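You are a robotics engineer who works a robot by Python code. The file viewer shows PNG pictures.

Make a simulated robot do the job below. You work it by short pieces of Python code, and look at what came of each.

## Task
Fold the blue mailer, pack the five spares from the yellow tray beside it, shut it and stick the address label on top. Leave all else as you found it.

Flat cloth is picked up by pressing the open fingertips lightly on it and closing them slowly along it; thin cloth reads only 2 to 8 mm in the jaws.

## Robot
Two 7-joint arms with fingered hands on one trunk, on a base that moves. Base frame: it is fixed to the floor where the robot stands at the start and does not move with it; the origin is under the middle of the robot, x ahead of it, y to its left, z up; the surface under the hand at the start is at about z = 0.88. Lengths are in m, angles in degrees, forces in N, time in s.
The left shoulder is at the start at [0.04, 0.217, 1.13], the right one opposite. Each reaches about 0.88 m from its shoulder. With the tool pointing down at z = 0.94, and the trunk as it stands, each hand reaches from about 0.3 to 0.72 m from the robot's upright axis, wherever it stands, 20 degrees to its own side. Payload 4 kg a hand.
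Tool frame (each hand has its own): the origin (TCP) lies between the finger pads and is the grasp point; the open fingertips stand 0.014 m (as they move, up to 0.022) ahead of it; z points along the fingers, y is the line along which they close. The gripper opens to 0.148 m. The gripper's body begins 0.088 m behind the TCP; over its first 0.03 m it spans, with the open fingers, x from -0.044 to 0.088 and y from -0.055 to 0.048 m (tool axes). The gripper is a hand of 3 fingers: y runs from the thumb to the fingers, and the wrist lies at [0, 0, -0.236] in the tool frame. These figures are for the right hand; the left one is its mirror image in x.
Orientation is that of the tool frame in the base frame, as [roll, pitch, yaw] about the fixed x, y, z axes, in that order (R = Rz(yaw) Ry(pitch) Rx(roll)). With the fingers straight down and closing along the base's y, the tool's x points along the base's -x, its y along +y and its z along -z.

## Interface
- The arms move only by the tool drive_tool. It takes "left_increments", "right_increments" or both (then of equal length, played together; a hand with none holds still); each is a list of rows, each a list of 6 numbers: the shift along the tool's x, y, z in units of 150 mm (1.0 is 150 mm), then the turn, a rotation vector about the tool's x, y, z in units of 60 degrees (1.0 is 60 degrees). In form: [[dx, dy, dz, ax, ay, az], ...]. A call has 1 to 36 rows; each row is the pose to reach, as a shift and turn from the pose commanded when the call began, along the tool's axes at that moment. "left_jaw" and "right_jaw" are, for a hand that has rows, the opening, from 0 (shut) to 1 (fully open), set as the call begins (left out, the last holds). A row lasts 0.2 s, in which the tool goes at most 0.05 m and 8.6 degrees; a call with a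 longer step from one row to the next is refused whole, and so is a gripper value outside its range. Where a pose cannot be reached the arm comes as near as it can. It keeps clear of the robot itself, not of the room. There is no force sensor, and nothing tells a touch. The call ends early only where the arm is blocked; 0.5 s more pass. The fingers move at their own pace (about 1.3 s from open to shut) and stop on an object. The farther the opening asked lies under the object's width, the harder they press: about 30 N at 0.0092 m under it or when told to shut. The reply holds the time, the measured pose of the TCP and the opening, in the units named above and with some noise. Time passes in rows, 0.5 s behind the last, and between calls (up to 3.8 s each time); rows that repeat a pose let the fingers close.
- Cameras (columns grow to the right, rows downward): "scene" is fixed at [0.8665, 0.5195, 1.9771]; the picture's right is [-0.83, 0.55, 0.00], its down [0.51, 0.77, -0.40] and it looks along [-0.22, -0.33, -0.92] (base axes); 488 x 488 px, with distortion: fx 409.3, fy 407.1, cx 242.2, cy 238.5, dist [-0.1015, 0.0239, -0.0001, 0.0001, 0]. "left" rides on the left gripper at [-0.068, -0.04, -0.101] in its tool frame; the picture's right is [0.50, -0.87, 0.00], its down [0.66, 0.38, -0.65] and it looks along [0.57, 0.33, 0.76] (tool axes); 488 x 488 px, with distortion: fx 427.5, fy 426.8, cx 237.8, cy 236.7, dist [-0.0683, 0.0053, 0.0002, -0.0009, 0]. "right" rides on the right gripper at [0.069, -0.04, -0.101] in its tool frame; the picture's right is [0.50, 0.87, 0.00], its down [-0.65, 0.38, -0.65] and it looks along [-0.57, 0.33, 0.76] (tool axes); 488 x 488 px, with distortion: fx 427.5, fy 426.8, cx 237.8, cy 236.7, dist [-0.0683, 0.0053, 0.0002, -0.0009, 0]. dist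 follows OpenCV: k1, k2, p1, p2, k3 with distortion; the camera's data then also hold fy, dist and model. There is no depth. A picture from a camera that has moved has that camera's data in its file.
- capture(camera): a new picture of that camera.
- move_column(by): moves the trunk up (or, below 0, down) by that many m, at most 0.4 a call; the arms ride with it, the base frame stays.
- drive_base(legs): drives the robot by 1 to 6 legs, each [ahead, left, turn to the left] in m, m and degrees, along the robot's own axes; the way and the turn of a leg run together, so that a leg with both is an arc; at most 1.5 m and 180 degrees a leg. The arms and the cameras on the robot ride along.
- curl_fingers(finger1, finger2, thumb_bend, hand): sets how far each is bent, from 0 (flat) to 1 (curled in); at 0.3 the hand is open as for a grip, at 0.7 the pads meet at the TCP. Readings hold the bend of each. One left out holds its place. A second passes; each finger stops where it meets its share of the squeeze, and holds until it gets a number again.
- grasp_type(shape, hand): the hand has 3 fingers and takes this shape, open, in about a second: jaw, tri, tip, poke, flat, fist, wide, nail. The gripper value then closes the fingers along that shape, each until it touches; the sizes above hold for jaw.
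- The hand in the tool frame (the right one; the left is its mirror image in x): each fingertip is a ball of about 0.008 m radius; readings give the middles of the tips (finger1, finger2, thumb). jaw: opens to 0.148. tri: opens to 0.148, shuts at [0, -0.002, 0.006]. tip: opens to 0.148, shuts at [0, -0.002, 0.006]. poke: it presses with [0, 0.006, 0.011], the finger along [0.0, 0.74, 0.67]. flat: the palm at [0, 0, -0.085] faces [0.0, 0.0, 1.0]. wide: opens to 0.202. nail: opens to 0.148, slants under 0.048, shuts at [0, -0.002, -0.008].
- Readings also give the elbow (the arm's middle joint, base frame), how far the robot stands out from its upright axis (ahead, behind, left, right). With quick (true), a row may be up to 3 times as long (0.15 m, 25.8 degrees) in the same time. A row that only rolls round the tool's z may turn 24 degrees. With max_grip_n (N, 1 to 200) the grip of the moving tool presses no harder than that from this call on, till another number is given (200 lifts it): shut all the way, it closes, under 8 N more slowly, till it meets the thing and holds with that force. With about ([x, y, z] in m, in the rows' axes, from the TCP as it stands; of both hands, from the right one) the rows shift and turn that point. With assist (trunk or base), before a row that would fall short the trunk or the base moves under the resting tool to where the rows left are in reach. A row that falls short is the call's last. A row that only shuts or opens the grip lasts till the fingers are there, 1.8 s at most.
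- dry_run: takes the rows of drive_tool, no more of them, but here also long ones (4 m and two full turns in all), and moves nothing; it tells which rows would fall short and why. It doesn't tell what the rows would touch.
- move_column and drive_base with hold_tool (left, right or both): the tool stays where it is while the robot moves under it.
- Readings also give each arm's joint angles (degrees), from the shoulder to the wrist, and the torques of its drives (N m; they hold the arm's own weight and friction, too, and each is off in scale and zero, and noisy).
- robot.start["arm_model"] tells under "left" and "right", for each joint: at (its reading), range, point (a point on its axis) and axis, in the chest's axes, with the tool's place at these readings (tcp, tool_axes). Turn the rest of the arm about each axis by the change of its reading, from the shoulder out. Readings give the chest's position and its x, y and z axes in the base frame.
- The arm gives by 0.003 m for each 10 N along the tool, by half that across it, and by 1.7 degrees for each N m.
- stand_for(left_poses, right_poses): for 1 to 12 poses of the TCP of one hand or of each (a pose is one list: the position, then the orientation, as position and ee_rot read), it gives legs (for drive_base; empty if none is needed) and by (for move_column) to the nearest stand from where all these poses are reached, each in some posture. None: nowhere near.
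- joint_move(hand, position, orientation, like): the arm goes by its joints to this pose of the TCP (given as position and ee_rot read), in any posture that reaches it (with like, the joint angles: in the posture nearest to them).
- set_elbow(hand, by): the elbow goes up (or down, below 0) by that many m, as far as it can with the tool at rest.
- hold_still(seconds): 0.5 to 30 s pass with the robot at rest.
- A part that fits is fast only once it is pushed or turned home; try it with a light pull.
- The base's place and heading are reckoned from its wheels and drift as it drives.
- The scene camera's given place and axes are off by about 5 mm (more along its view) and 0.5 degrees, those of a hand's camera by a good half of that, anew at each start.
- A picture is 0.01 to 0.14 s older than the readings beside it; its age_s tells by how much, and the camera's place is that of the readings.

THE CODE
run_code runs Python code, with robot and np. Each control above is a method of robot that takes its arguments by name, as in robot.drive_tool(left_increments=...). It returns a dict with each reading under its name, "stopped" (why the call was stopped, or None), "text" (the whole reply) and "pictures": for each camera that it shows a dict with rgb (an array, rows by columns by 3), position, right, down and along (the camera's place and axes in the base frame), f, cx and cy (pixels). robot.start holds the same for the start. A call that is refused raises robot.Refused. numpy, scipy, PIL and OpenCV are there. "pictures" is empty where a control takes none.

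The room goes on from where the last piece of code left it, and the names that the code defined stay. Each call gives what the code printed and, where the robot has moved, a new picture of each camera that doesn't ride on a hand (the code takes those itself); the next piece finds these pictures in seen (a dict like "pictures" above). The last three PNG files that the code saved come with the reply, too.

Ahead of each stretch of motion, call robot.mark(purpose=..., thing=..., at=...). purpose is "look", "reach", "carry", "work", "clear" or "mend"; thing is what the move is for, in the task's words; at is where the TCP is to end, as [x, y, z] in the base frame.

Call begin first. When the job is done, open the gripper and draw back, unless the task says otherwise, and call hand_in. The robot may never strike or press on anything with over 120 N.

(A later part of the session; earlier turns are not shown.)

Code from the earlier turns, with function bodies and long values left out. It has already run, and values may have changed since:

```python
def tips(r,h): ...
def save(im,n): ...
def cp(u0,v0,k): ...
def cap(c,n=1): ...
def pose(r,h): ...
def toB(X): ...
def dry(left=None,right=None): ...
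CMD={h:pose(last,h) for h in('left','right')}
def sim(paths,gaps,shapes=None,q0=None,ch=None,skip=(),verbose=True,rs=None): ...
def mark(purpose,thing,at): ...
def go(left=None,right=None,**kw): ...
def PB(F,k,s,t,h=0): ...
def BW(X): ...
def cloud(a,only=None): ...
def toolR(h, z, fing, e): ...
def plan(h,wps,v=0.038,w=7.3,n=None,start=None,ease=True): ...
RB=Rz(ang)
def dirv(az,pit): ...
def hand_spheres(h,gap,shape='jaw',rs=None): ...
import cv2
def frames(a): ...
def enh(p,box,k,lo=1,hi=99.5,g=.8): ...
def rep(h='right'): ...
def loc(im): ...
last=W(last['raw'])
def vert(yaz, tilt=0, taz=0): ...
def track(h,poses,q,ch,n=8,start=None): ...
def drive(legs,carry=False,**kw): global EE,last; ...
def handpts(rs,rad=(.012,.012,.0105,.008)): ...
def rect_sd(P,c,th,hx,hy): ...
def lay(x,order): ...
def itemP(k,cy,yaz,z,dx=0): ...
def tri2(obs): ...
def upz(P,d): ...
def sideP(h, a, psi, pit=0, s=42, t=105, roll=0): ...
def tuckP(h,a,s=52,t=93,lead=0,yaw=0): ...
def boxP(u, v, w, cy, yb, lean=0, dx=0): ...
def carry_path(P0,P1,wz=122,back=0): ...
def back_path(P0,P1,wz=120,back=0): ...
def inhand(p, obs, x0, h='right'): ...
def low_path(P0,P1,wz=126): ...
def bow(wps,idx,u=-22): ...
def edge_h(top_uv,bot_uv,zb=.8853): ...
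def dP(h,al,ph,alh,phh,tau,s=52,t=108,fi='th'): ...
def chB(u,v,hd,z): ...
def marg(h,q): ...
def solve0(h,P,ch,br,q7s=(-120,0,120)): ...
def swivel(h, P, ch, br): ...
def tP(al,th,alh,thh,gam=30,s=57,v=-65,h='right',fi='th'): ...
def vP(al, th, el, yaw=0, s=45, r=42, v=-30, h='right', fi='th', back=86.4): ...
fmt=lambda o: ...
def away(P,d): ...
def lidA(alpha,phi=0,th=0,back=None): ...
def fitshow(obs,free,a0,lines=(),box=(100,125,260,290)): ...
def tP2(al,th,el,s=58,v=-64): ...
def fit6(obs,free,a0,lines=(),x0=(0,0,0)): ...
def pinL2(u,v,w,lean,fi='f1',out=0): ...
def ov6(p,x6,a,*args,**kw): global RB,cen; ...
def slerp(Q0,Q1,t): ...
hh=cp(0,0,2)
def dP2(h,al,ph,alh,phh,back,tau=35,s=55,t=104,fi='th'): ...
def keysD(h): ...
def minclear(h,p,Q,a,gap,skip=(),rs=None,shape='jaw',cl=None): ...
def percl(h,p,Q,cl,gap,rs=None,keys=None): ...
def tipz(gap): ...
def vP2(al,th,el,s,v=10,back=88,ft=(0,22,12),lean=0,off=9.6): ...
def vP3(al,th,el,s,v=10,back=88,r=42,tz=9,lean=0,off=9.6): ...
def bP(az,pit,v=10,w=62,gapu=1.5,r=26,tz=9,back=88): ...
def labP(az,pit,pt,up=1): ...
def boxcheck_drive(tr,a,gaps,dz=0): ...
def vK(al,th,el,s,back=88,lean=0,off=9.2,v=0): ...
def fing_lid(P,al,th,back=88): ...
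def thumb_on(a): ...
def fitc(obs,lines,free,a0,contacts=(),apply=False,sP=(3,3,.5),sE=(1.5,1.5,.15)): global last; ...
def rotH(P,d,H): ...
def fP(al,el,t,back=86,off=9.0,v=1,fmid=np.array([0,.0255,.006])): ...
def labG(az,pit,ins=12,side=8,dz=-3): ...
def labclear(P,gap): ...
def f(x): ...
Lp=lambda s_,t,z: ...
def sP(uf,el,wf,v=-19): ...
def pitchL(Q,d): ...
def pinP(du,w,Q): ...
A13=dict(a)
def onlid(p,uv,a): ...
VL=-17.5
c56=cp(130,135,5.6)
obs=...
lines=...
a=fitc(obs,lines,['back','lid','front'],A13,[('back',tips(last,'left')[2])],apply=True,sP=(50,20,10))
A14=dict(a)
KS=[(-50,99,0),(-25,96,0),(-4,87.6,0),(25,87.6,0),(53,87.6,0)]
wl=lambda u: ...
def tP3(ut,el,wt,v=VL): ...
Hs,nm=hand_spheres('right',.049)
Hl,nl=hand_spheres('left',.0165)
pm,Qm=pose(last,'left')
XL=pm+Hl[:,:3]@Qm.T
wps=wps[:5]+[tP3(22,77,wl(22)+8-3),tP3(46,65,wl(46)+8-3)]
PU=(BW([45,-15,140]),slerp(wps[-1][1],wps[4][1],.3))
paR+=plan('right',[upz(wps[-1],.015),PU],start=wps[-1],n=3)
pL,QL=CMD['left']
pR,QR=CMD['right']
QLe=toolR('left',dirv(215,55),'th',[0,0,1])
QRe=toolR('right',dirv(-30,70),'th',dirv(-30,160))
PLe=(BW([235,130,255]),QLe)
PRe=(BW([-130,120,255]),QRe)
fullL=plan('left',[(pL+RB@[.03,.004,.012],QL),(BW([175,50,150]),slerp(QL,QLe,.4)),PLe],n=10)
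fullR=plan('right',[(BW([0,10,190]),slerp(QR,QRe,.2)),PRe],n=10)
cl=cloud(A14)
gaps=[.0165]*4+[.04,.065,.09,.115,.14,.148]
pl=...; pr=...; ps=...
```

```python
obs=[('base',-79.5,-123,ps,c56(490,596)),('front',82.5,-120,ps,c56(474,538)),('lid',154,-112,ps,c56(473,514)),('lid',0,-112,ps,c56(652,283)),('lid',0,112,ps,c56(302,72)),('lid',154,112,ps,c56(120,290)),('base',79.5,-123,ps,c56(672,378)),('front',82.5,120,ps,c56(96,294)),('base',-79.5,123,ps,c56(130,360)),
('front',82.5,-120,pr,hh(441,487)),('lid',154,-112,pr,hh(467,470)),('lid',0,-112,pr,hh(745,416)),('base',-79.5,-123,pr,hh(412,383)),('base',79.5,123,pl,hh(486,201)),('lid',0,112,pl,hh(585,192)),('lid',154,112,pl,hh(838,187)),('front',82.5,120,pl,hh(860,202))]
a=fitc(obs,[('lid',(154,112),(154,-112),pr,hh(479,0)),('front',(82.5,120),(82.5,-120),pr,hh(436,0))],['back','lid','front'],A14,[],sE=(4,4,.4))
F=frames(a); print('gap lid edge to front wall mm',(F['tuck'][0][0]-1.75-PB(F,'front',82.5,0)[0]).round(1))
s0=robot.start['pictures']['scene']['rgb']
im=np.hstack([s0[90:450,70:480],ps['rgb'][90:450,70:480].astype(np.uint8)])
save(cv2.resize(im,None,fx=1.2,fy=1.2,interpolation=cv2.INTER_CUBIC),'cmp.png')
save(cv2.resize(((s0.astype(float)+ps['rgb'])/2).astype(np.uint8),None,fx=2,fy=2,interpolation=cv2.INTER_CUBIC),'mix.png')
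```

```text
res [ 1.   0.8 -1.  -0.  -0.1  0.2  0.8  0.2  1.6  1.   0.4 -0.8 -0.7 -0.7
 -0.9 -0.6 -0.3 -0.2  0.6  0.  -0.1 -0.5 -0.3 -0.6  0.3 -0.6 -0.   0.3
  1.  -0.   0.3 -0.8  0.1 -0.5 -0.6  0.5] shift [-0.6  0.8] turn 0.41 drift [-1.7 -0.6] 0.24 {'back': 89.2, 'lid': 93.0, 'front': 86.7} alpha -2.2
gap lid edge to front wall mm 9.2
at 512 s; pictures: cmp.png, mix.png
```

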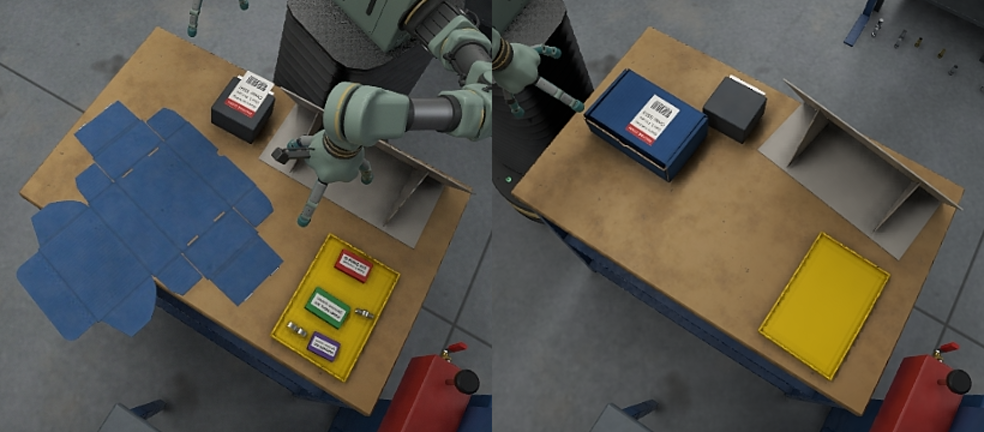

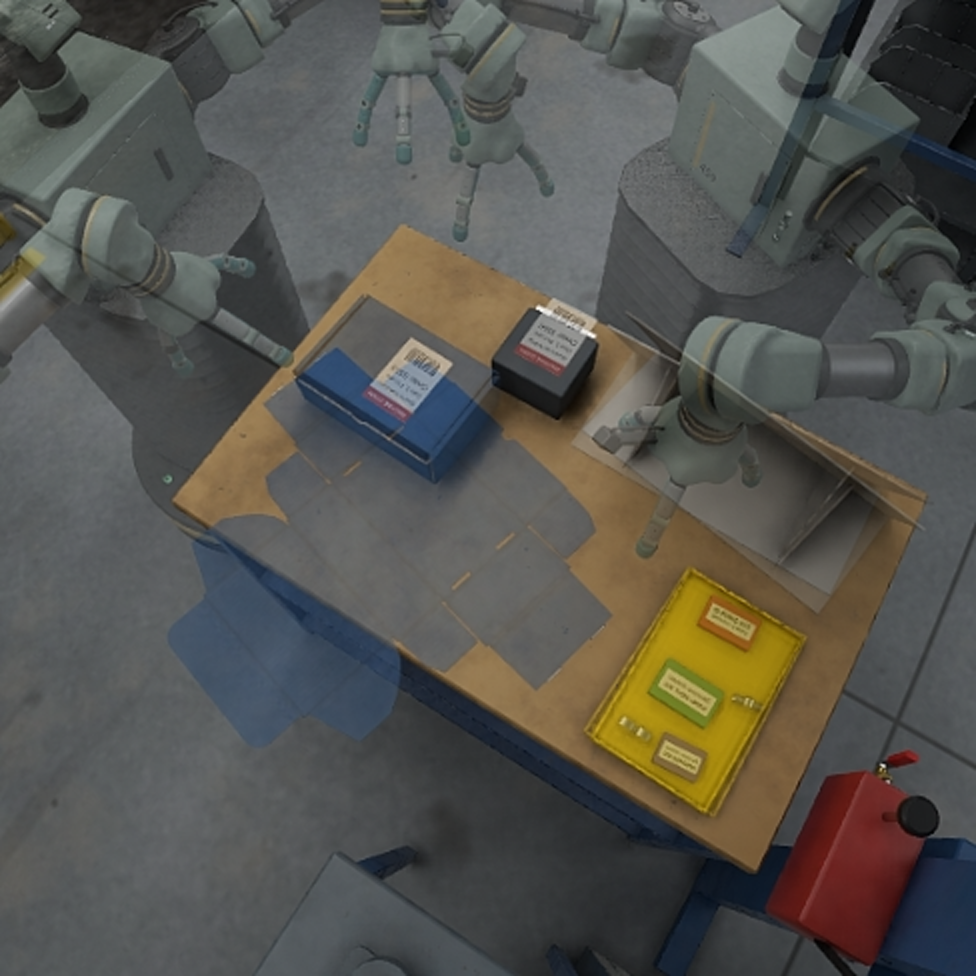

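Request:
hand_in()

```text
Handed in.
```

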